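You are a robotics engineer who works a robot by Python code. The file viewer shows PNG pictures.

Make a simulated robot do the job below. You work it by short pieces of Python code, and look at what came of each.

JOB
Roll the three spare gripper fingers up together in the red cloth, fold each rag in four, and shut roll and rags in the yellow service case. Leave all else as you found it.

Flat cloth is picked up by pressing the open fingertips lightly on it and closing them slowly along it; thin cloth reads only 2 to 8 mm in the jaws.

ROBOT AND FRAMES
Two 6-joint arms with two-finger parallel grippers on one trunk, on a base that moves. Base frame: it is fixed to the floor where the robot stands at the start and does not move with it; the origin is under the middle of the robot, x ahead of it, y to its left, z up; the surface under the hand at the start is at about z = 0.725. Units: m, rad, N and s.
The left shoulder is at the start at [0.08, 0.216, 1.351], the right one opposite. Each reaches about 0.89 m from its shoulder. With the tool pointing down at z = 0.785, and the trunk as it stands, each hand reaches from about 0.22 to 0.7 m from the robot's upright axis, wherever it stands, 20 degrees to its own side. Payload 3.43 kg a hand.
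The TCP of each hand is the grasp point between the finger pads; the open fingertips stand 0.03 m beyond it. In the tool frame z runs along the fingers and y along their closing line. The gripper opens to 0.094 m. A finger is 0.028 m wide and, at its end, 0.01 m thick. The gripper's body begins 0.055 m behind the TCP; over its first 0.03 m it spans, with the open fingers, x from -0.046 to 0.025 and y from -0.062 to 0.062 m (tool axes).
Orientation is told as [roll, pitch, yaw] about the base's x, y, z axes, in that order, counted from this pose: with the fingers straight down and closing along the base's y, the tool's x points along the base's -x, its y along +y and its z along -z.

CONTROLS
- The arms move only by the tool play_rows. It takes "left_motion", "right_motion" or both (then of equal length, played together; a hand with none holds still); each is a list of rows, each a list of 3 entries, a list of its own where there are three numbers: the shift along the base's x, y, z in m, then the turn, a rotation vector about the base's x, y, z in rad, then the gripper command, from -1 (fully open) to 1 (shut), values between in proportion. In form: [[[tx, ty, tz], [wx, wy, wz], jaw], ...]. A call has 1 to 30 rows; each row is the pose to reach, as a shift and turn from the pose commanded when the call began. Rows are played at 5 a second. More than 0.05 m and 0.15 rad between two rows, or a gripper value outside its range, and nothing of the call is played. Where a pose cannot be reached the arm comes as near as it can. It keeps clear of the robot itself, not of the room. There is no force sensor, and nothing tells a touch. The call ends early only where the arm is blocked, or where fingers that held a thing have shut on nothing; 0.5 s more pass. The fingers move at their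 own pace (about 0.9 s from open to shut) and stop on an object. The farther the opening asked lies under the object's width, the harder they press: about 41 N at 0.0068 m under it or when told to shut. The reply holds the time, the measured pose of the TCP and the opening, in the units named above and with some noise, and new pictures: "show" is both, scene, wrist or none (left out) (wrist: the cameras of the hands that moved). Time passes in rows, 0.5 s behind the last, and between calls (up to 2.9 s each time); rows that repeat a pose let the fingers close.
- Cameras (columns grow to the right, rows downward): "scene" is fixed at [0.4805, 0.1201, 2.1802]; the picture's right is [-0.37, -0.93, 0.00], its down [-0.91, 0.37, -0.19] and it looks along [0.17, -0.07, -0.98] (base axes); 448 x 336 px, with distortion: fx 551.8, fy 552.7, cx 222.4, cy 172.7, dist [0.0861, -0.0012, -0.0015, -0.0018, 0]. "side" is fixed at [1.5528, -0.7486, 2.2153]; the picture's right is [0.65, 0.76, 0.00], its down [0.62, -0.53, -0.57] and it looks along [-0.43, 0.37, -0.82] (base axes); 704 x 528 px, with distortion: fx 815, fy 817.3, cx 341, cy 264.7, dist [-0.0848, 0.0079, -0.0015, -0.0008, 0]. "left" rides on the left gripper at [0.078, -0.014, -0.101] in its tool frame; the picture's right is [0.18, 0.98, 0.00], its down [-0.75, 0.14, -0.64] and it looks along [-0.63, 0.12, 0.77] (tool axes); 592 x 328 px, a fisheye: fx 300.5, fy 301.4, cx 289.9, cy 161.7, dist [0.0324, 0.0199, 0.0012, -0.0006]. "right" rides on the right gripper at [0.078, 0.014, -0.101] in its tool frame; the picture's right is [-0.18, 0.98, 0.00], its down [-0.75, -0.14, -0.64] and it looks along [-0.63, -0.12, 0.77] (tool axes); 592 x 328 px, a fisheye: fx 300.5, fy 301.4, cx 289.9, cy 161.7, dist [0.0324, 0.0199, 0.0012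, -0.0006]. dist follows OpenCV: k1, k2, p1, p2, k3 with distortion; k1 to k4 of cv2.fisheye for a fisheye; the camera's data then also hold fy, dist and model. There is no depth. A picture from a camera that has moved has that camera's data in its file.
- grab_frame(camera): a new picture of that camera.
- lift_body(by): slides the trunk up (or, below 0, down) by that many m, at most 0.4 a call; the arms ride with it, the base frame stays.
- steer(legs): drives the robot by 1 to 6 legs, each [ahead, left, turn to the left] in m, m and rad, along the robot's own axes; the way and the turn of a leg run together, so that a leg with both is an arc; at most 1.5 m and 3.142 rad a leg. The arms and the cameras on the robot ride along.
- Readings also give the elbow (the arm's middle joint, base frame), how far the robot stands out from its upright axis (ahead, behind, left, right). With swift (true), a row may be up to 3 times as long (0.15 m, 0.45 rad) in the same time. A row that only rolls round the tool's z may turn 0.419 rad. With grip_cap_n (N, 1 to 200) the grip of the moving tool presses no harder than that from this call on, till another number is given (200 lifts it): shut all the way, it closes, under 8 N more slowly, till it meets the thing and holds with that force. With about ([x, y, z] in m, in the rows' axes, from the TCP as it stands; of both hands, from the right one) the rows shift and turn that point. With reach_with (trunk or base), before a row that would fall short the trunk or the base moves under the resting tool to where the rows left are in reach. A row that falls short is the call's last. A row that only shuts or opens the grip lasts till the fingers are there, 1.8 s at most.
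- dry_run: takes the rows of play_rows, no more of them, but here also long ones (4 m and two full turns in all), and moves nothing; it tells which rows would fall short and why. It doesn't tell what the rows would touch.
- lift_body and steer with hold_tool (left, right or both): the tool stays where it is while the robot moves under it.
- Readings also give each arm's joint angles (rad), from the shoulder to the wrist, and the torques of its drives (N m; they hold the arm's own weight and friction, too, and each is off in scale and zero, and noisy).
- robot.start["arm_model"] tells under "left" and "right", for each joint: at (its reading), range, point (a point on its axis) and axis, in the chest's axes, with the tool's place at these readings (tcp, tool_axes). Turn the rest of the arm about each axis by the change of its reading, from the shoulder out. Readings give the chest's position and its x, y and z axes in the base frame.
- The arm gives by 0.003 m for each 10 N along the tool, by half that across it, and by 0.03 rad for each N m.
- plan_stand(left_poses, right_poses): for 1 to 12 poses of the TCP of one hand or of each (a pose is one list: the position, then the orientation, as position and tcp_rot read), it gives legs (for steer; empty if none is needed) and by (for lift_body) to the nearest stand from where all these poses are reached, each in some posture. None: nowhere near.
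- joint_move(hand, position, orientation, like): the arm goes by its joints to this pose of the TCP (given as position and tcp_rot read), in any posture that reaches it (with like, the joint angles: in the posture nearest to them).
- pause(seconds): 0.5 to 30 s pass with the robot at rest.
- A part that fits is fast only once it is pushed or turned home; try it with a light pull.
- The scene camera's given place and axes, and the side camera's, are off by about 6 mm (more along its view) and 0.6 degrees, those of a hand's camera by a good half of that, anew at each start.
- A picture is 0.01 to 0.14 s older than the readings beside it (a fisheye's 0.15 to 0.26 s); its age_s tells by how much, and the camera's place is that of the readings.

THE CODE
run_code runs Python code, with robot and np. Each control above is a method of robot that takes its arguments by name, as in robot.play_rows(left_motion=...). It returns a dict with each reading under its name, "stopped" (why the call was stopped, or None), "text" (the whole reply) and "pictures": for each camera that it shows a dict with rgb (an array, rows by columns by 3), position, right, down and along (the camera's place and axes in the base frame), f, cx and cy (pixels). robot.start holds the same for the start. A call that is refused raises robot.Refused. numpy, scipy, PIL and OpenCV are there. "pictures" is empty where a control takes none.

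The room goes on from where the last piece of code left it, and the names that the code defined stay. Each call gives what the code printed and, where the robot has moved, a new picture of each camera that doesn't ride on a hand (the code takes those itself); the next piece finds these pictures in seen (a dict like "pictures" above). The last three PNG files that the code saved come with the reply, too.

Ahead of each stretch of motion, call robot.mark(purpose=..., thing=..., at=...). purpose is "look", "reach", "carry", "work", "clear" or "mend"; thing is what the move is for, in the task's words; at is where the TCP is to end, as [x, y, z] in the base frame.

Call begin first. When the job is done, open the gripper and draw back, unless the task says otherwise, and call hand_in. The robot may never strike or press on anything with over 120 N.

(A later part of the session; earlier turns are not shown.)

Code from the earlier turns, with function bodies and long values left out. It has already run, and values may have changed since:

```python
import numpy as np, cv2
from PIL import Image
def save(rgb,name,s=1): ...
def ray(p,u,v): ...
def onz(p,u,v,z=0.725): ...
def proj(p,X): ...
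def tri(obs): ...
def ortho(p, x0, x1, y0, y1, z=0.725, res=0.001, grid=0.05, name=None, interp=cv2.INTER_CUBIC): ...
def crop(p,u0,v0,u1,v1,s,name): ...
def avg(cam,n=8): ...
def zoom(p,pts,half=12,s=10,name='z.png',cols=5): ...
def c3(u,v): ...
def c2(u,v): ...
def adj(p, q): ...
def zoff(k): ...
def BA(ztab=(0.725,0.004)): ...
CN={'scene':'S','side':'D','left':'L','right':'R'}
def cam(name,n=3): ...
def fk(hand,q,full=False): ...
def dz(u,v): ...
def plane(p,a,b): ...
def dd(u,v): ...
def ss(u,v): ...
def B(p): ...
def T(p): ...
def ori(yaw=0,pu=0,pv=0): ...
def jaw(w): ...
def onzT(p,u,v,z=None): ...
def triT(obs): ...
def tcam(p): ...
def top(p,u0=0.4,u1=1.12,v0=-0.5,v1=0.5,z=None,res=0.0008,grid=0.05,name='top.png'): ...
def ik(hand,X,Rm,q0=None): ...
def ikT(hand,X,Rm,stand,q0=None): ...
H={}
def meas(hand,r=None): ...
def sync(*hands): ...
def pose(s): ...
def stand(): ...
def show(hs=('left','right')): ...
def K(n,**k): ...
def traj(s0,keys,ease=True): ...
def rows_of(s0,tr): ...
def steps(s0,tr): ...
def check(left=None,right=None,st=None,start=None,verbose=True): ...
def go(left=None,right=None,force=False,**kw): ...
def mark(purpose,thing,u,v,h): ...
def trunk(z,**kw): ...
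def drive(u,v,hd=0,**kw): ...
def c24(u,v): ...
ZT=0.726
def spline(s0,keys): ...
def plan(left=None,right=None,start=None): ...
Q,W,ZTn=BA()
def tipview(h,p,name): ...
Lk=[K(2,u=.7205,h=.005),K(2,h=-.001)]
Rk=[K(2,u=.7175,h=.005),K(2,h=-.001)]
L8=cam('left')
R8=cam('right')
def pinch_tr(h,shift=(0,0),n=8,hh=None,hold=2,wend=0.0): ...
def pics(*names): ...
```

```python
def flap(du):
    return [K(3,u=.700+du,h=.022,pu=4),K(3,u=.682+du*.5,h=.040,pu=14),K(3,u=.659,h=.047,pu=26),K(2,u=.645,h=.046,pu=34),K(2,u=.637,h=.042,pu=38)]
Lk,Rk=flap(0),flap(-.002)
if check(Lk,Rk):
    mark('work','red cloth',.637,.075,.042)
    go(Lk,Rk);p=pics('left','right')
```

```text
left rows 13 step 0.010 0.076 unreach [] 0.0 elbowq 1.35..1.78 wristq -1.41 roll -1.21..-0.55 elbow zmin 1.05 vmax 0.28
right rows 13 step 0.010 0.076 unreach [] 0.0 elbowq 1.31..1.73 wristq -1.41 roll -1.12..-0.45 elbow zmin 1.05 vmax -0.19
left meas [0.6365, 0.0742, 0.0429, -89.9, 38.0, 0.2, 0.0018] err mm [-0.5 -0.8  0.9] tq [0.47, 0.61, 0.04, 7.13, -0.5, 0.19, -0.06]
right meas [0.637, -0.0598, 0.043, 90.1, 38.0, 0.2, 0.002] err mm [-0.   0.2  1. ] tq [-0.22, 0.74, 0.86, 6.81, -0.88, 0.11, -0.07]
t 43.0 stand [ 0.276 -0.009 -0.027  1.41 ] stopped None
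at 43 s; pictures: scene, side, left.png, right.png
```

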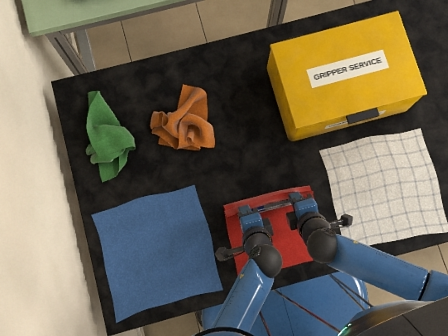

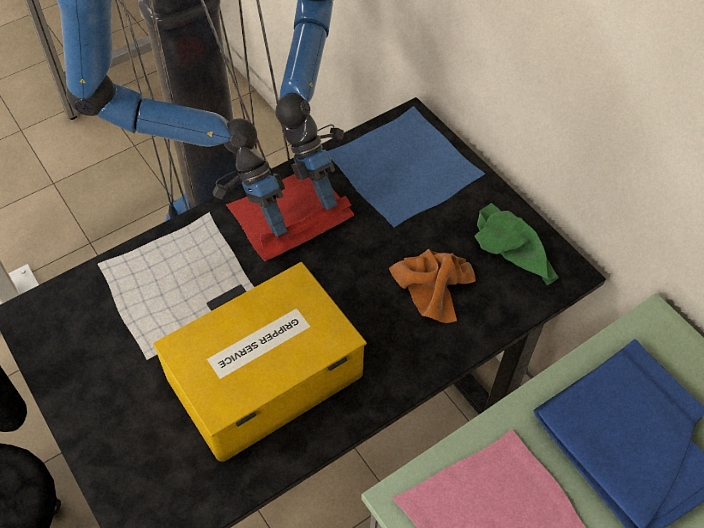

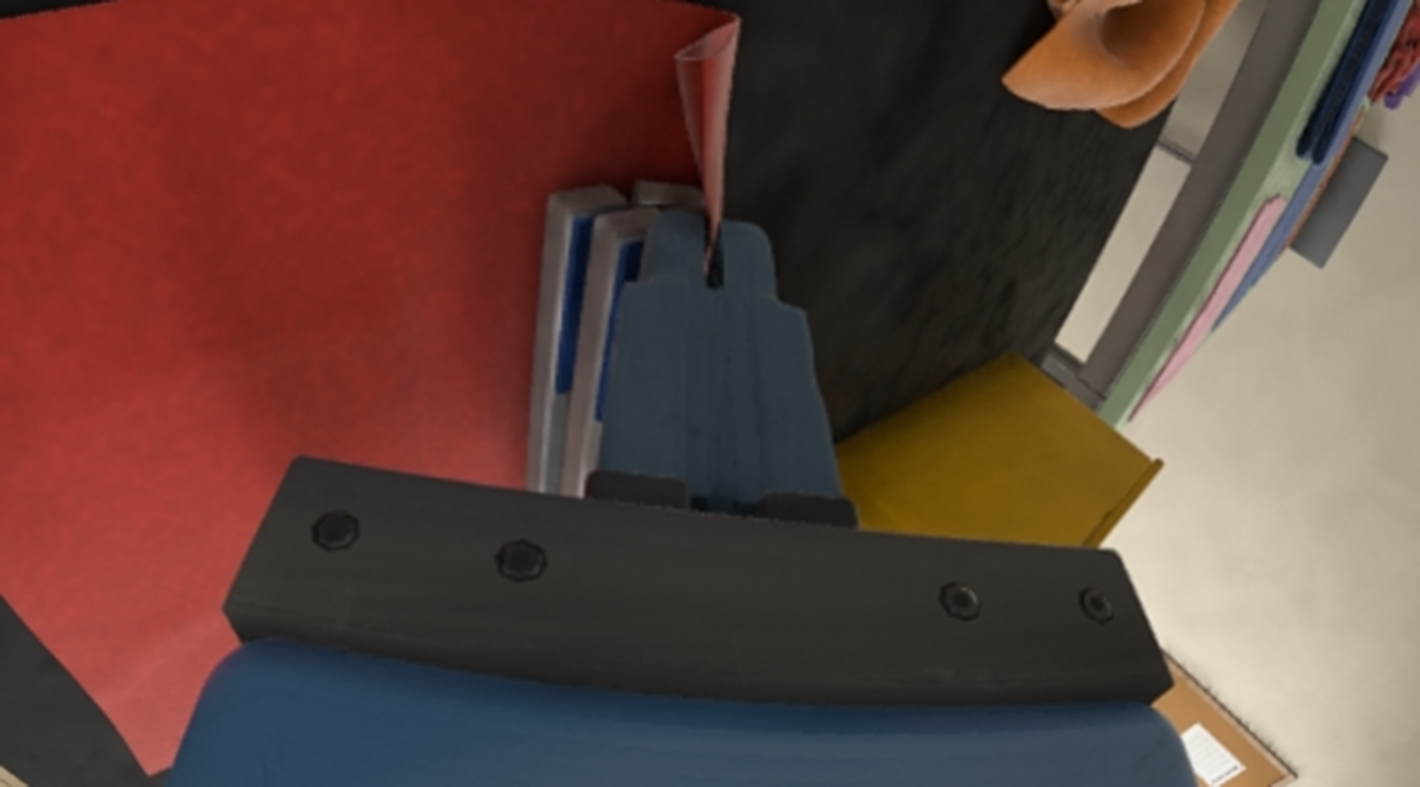

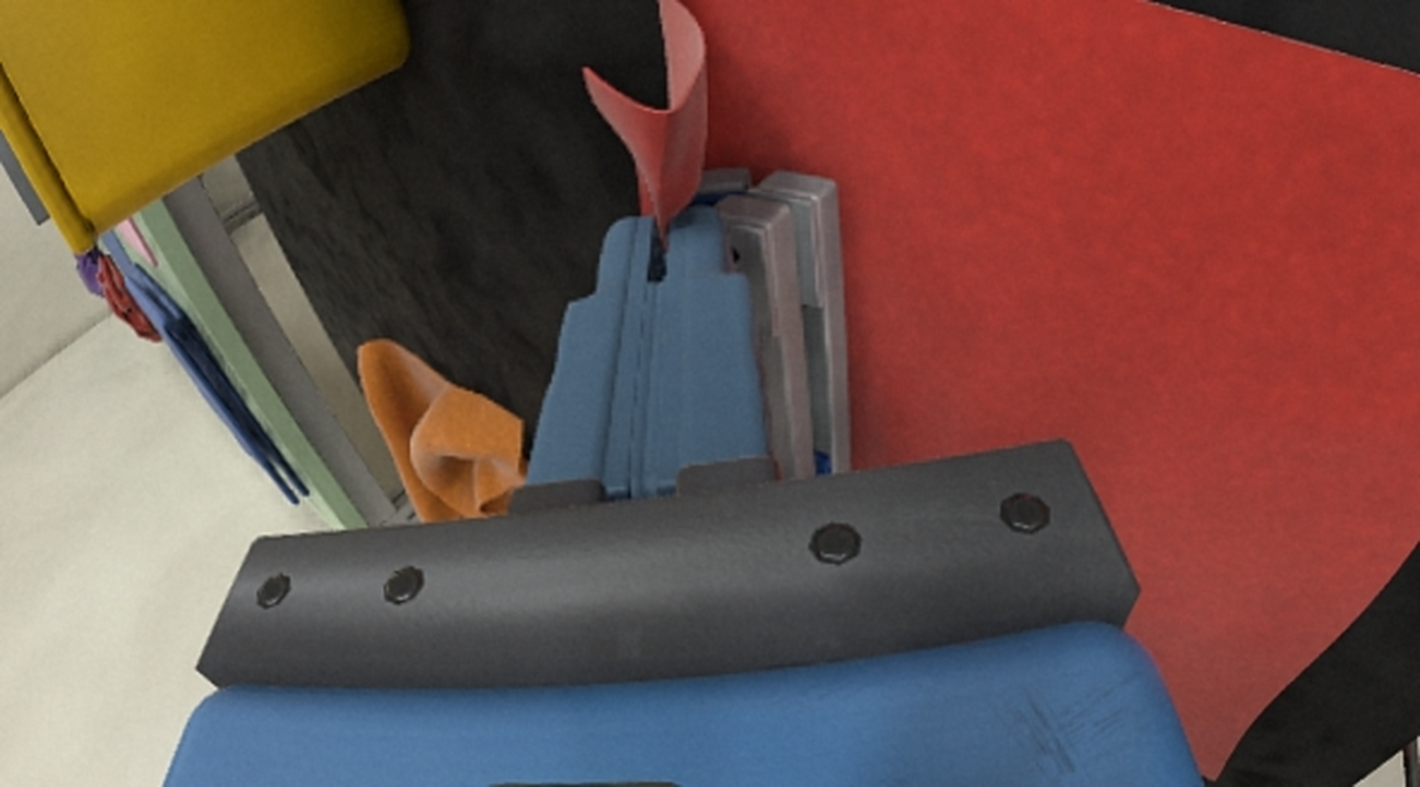

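```python
Rk=[K(3,u=.634,w=.022),K(3,u=.615,h=.038),K(3,u=.585,h=.032,w=.03)]
mark('clear','red cloth',.585,-.06,.032)
go(None,Rk);p=pics('left','right');crop(cam('side'),220,160,380,280,7,'d.png')
```

```text
right meas [0.5854, -0.0603, 0.0329, 90.2, 38.1, 0.1, 0.0307] err mm [ 0.4 -0.3  0.9] tq [-0.02, 0.54, 0.85, 6.36, -0.88, 0.14, -0.1]
t 46.0 stand [ 0.276 -0.009 -0.027  1.41 ] stopped None
at 46 s; pictures: scene, side, left.png, right.png, d.png
```

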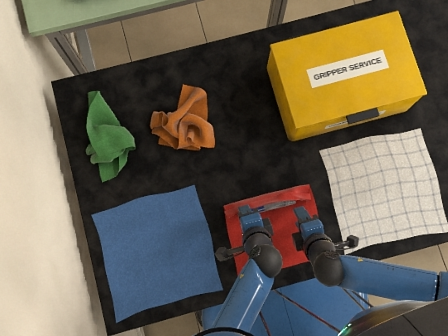

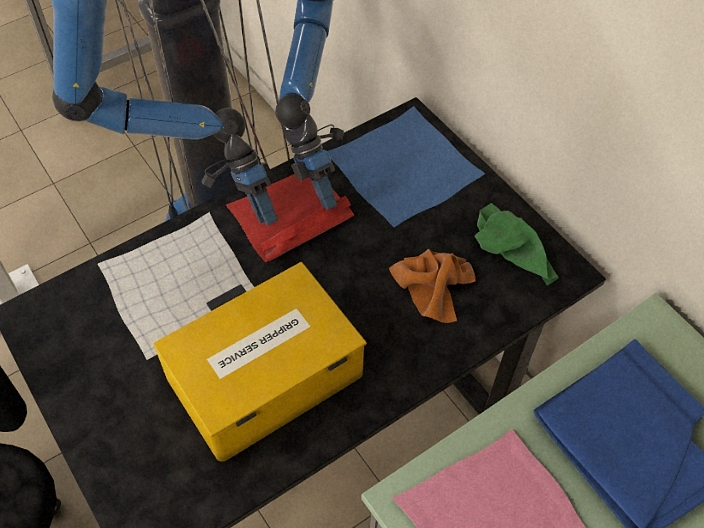

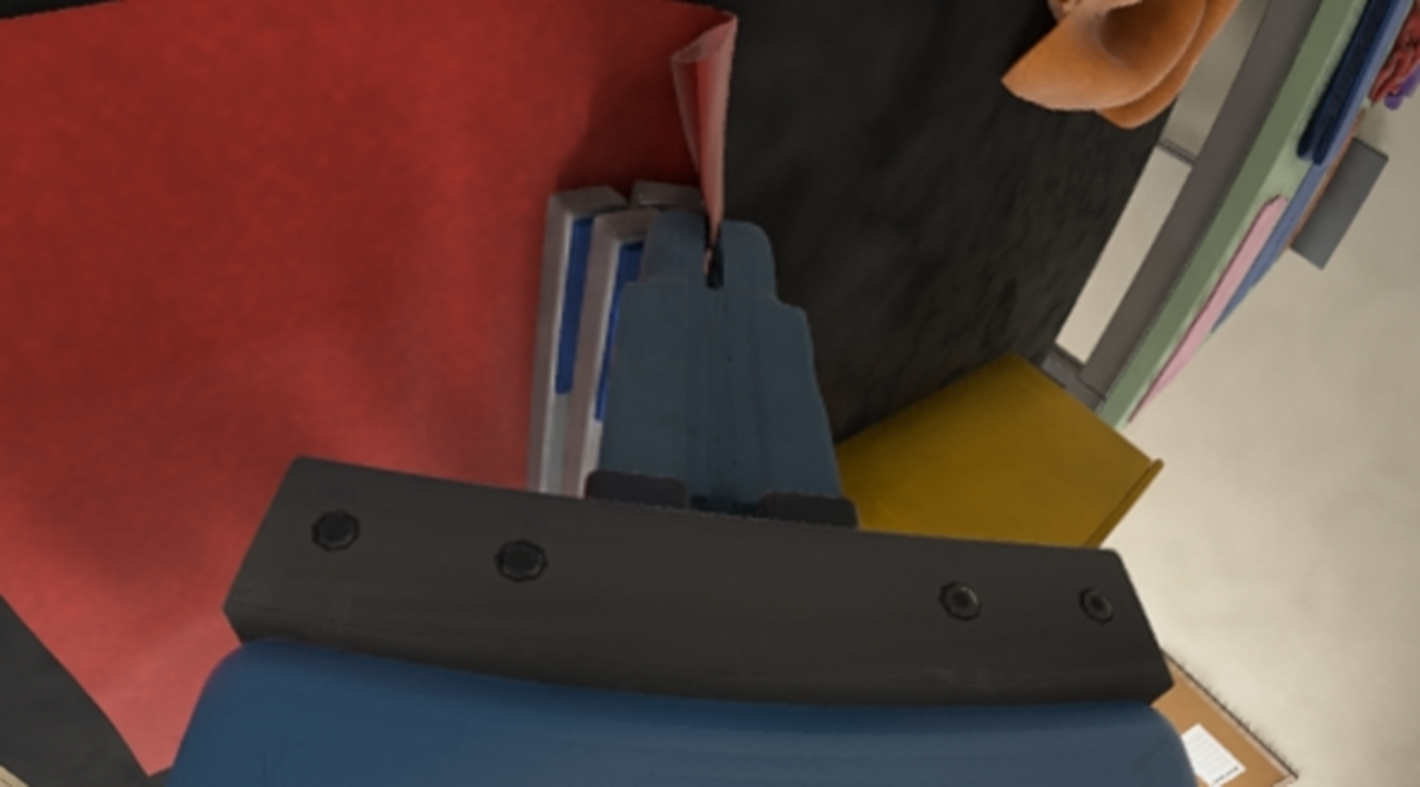

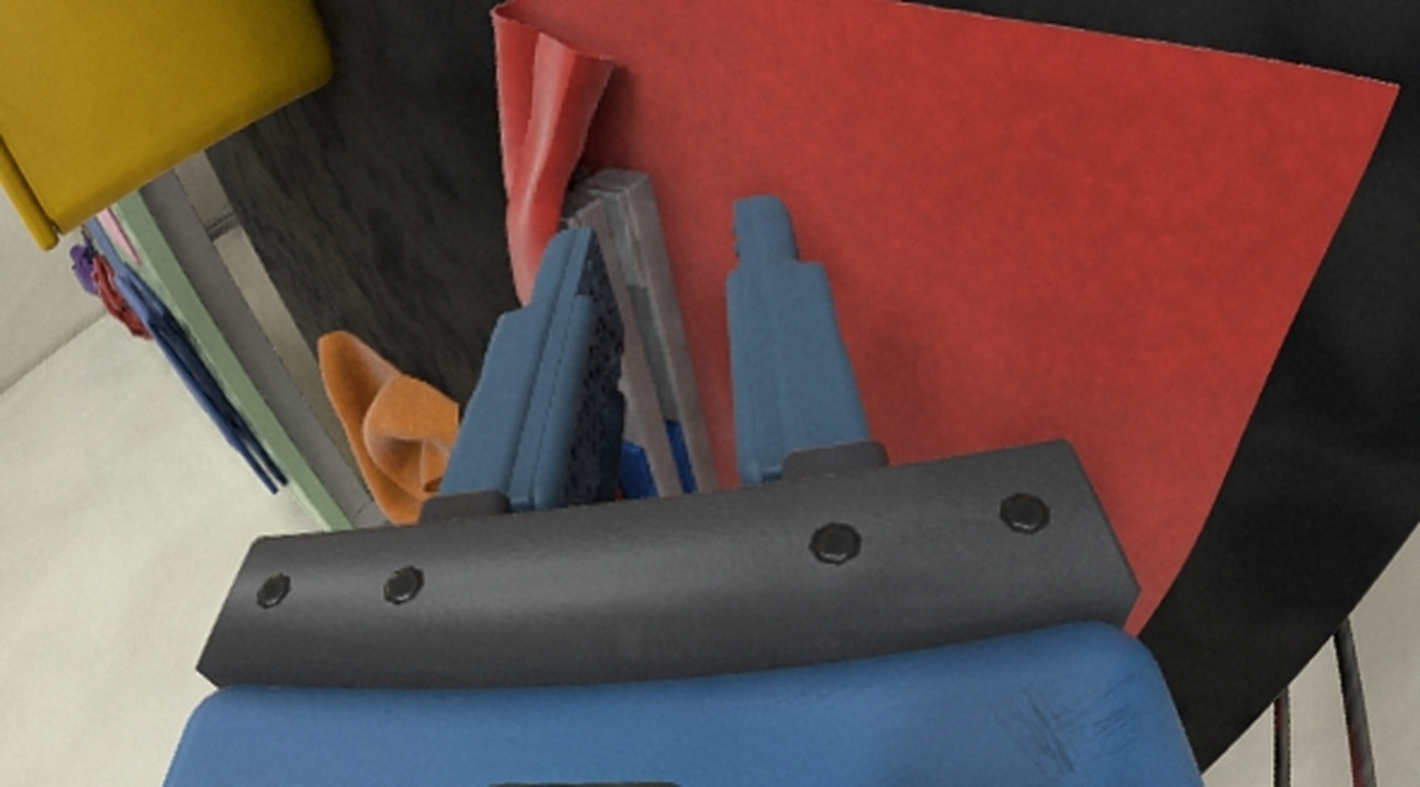

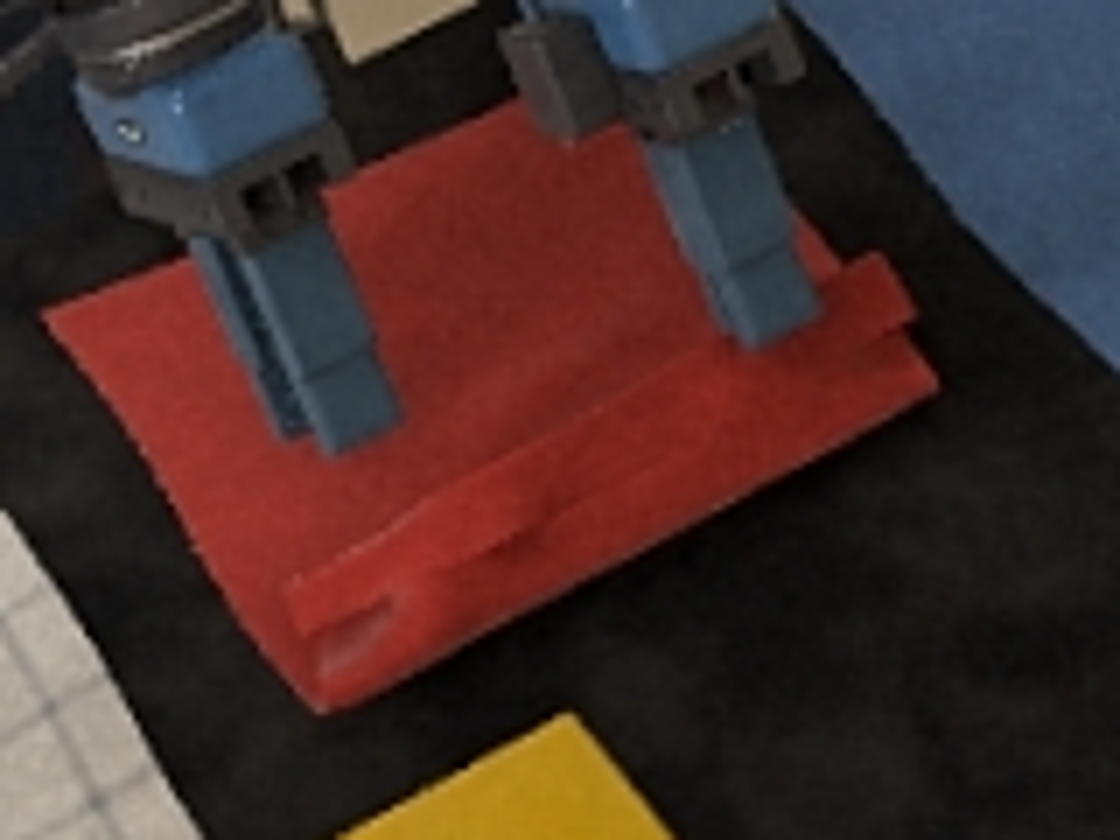

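```python
Lk=[K(3,u=.636,w=.018),K(3,u=.617,h=.036),K(3,u=.585,h=.032,w=.03)]
mark('clear','red cloth',.585,.075,.032)
go(Lk);p=pics('left','right');crop(cam('side'),220,160,380,280,7,'d.png')
```

```text
left meas [0.584, 0.075, 0.0323, -90.0, 38.1, 0.2, 0.0295] err mm [-1.   0.   0.3] tq [0.34, -0.31, -0.04, 6.61, -0.58, 0.18, -0.08]
t 48.8 stand [ 0.276 -0.009 -0.027  1.41 ] stopped None
at 49 s; pictures: scene, side, left.png, right.png, d.png
```

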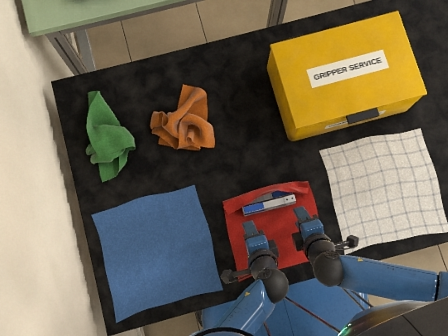

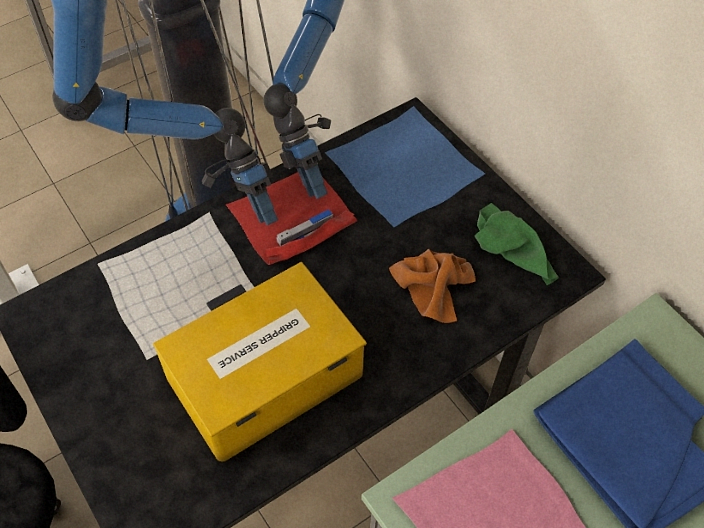

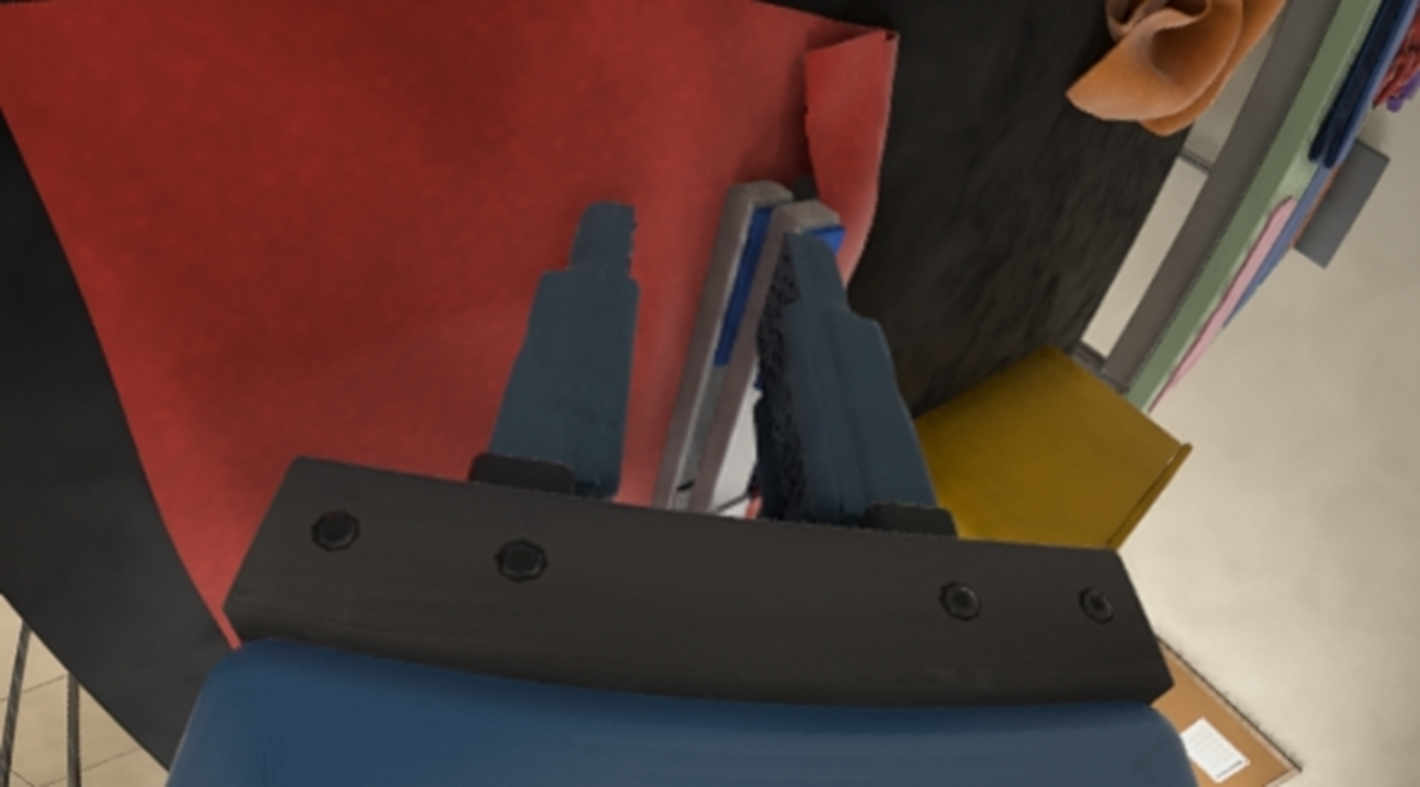

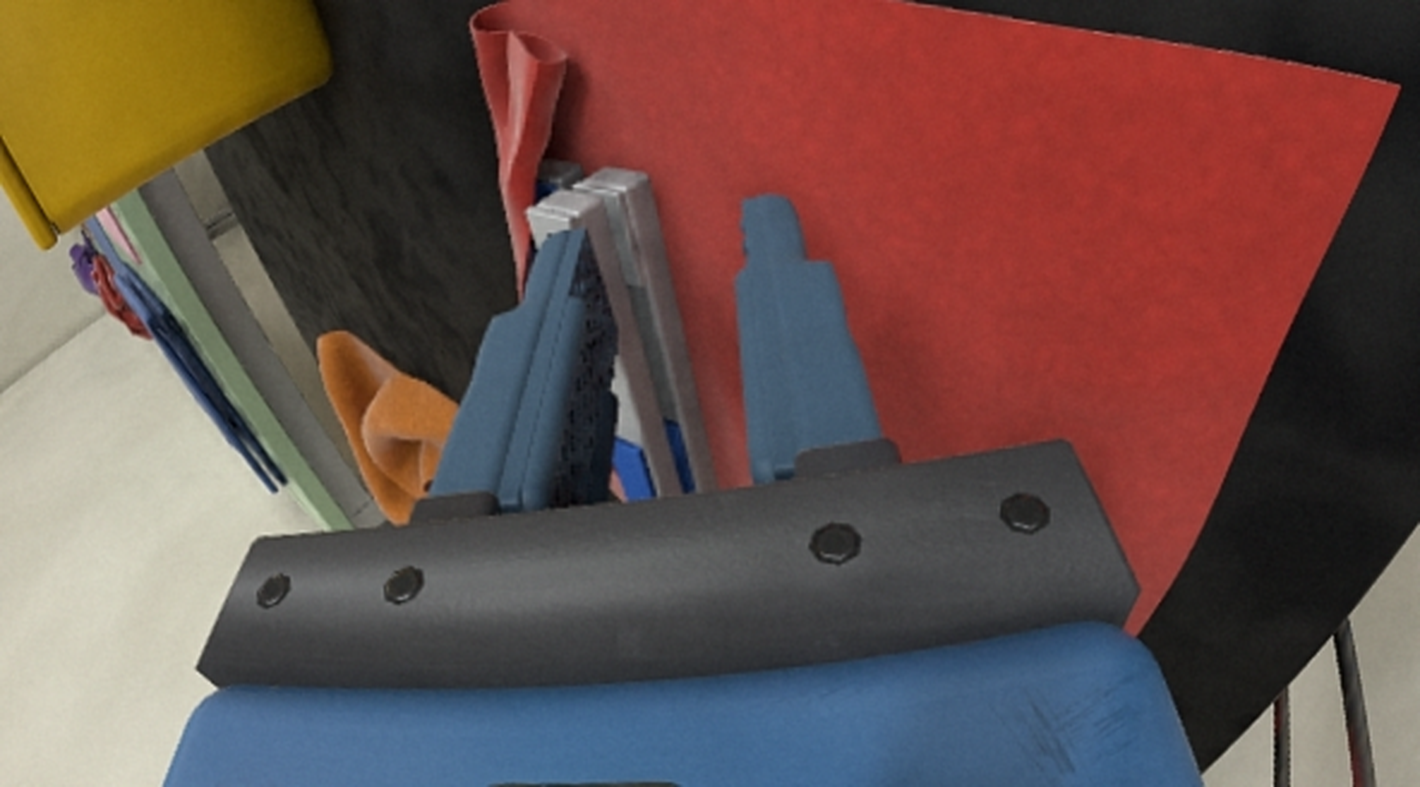

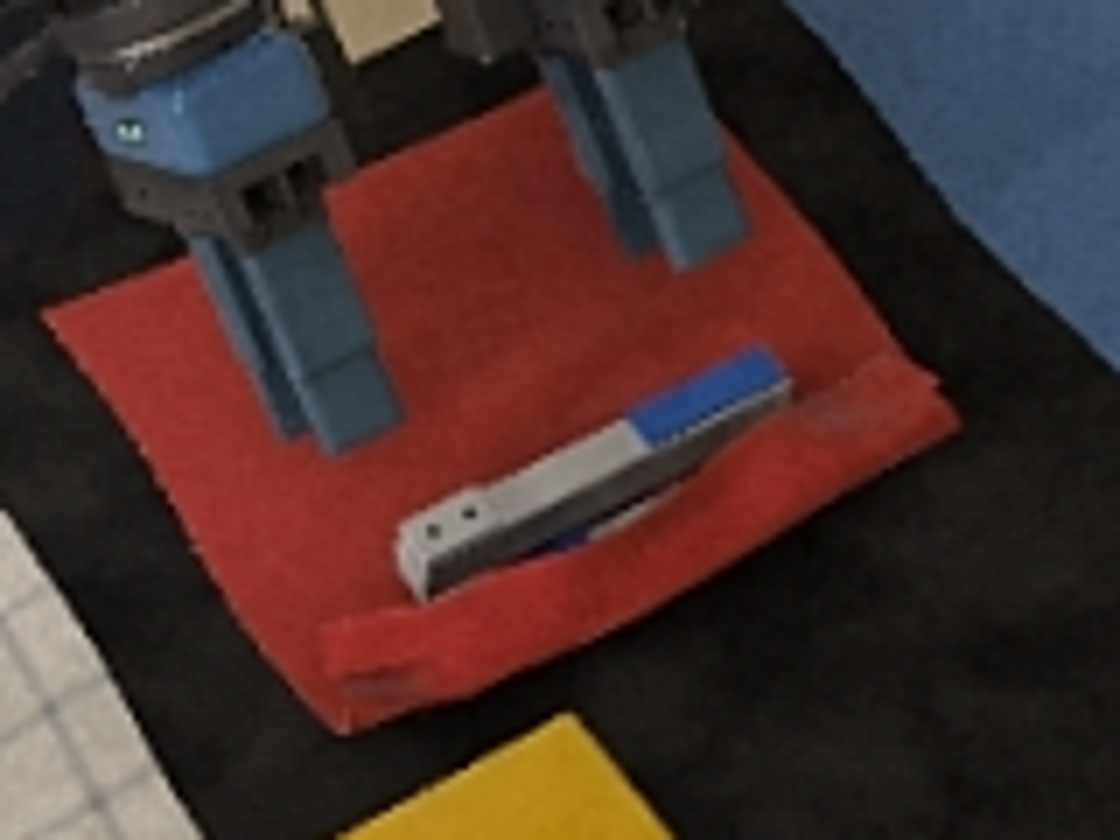

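```python
L9=cam('left',6);R9=cam('right',6);S9=cam('scene',10);D9=cam('side',10)
a=np.array(Image.fromarray(L9['rgb']).crop((300,0,400,130)).resize((700,910),Image.BICUBIC));b=np.array(Image.fromarray(R9['rgb']).crop((180,0,280,130)).resize((700,910),Image.BICUBIC))
Image.fromarray(np.hstack([a,b])).save('a.png')
top(S9,.58,.74,-.14,.16,z=ZT+.01,res=.00025,grid=.02,name='s.png');top(D9,.58,.74,-.14,.16,z=ZT+.01,res=.00025,grid=.02,name='d.png');
```

```text
at 49 s; pictures: a.png, s.png, d.png
```

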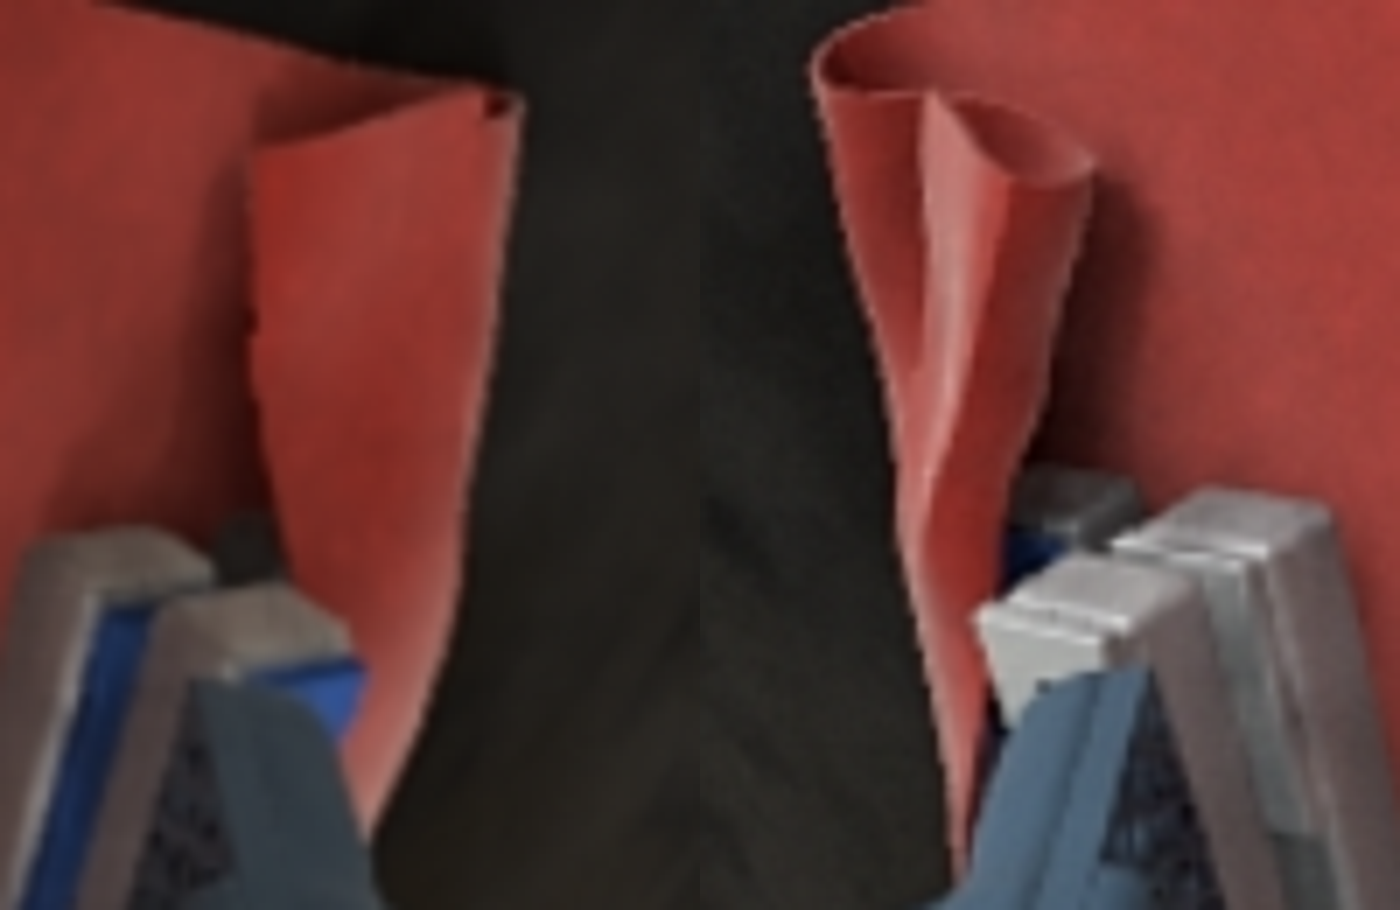

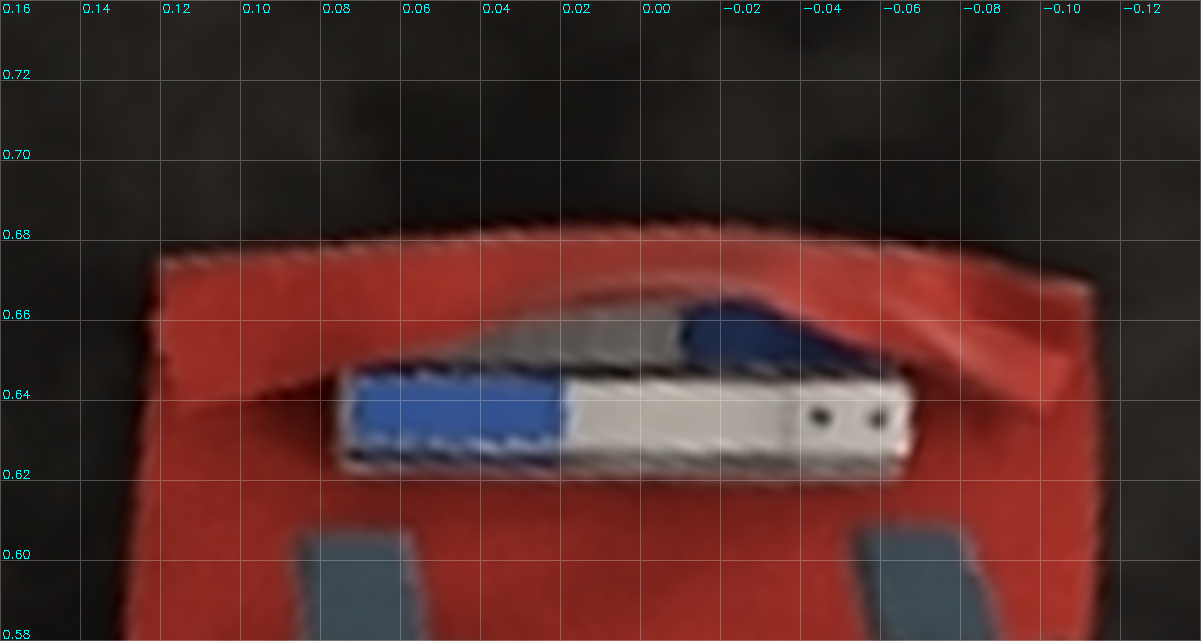

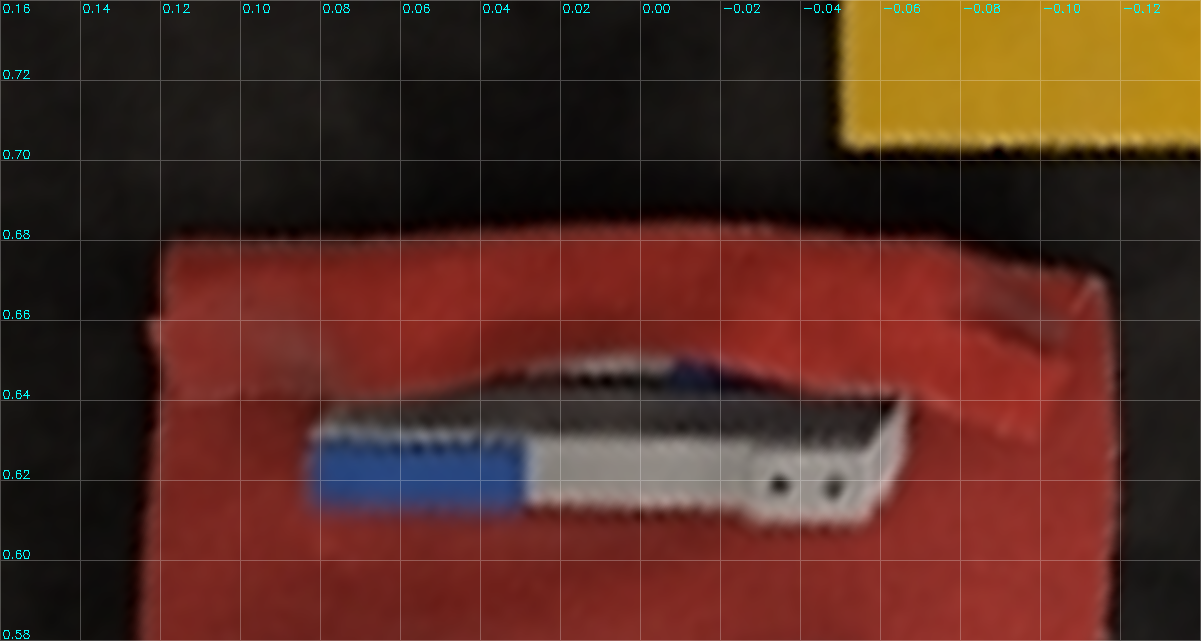

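```python
def favg(camn,n):
    ps=[robot.grab_frame(camera=camn)['pictures'][camn] for i in range(n)]
    p=adj(ps[-1],Q[CN[camn]]);p['f32']=np.mean([np.asarray(q['rgb']).astype(np.float32) for q in ps],0);p['rgb']=p['f32'].round().astype(np.uint8);return p
def enh(p,u0,v0,u1,v1,s,name,ch=0,lo=None,hi=None,sharp=1.0):
    a=p.get('f32',p['rgb'].astype(np.float32))[v0:v1,u0:u1]
    g=a[...,ch] if ch is not None else a.mean(2)
    g=cv2.resize(g,None,fx=s,fy=s,interpolation=cv2.INTER_CUBIC)
    g=g+sharp*(g-cv2.GaussianBlur(g,(0,0),1.5*s))
    lo=np.percentile(g,30) if lo is None else lo;hi=np.percentile(g,98) if hi is None else hi
    Image.fromarray((np.clip((g-lo)/(hi-lo),0,1)*255).astype(np.uint8)).save(name)
D9=favg('side',30);S9=favg('scene',30)
enh(D9,255,200,365,272,12,'d.png',lo=80,hi=185);enh(S9,215,172,320,225,12,'s.png',lo=80,hi=200)
Ra=R9;La=L9
for nm,o in {'R fold1':[(Ra,180+115/7-.4,70/7-.4),(D9,220+345/7-.4,160+733/7-.4)],'R corner':[(Ra,180+232/7-.4,92/7-.4),(D9,220+340/7-.4,160+683/7-.4)],'R fold2':[(Ra,180+393/7-.4,165/7-.4),(D9,220+322/7-.4,160+625/7-.4)],
  'L fold1':[(La,300+522/7-.4,100/7-.4),(D9,220+960/7-.4,160+425/7-.4)],'L corner':[(La,300+480/7-.4,88/7-.4),(D9,220+942/7-.4,160+385/7-.4)],'L fold2':[(La,300+252/7-.4,150/7-.4),(D9,220+892/7-.4,160+352/7-.4)]}.items():
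    X,e=triT(o);print(nm,(X-[0,0,ZT]).round(4),e)
```

```text
R fold1 [ 0.6691 -0.1117  0.0078] [0.0015, 0.0015]
R corner [ 0.6521 -0.1056  0.0081] [0.001, 0.001]
R fold2 [ 0.6303 -0.0985  0.0097] [0.0006, 0.0006]
L fold1 [0.6739 0.1207 0.0021] [0.0009, 0.0009]
L corner [0.6598 0.1229 0.0069] [0.0012, 0.0012]
L fold2 [0.6356 0.1165 0.0031] [0.0037, 0.0037]
at 49 s; pictures: d.png, s.png
```

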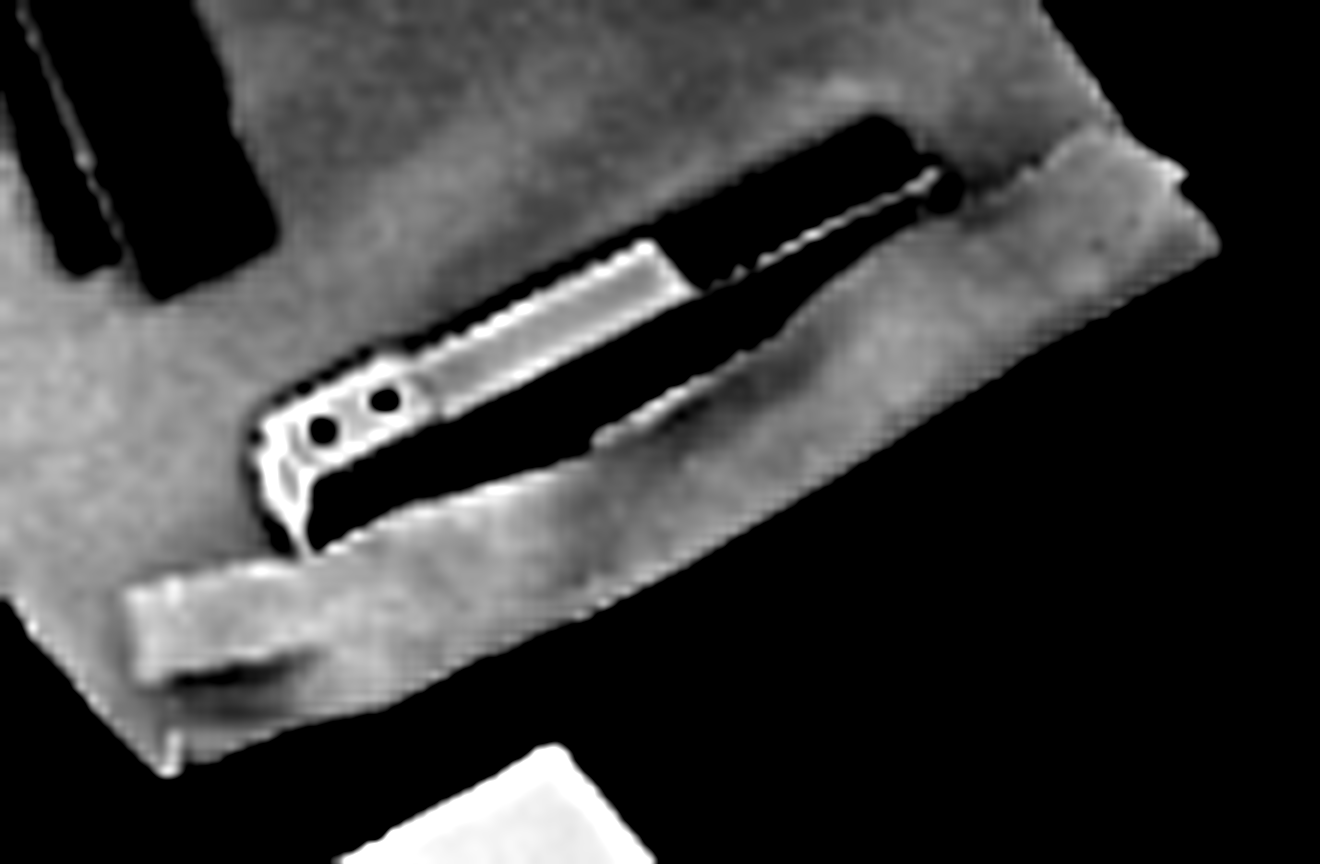

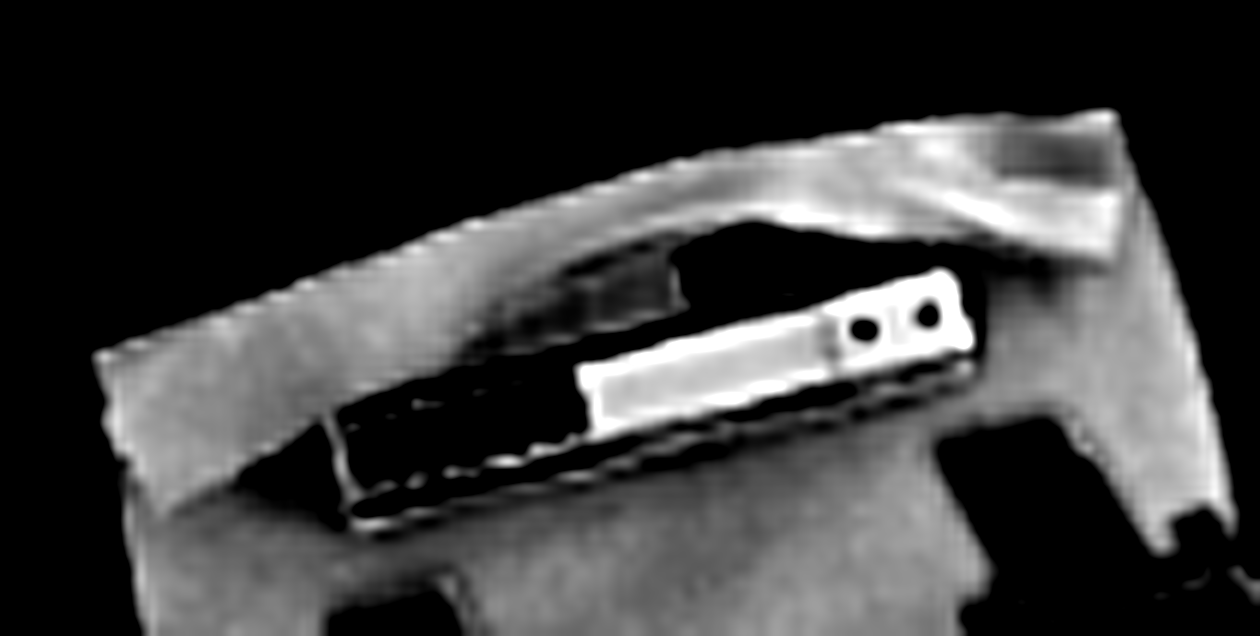

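```python
def drag(v,du):
    return [K(3,u=.615+du,v=v,h=.028,pu=30,w=.004),K(3,u=.658+du,h=.018,pu=25),K(2,u=.661+du,h=.006),K(4,u=.69+du,h=.004),K(4,u=.718+du,h=.0037)]
Lk,Rk=drag(.105,0),drag(-.088,-.003)
if check(Lk,Rk):
    mark('mend','red cloth',.718,.105,.004)
    go(Lk,Rk);p=pics('left','right');crop(cam('side'),240,170,400,290,7,'d.png')
```

```text
left rows 16 step 0.019 0.053 unreach [] 0.0 elbowq 1.51..1.79 wristq -0.99 roll -1.12..-0.42 elbow zmin 1.05 vmax 0.31
right rows 16 step 0.019 0.053 unreach [] 0.0 elbowq 1.48..1.75 wristq -1.04 roll -0.99..-0.33 elbow zmin 1.05 vmax -0.23
left meas [0.7176, 0.1044, 0.0063, -90.2, 25.2, 0.0, 0.005] err mm [-0.4 -0.6  2.6] tq [0.43, 4.35, -0.07, 5.31, -0.16, 0.1, -0.05]
right meas [0.7154, -0.0874, 0.0063, 89.9, 25.0, 0.3, 0.003] err mm [0.4 0.6 2.6] tq [0.33, 4.55, 0.78, 5.85, -0.42, 0.2, -0.13]
t 52.3 stand [ 0.275 -0.009 -0.027  1.41 ] stopped None
at 52 s; pictures: scene, side, left.png, right.png, d.png
```

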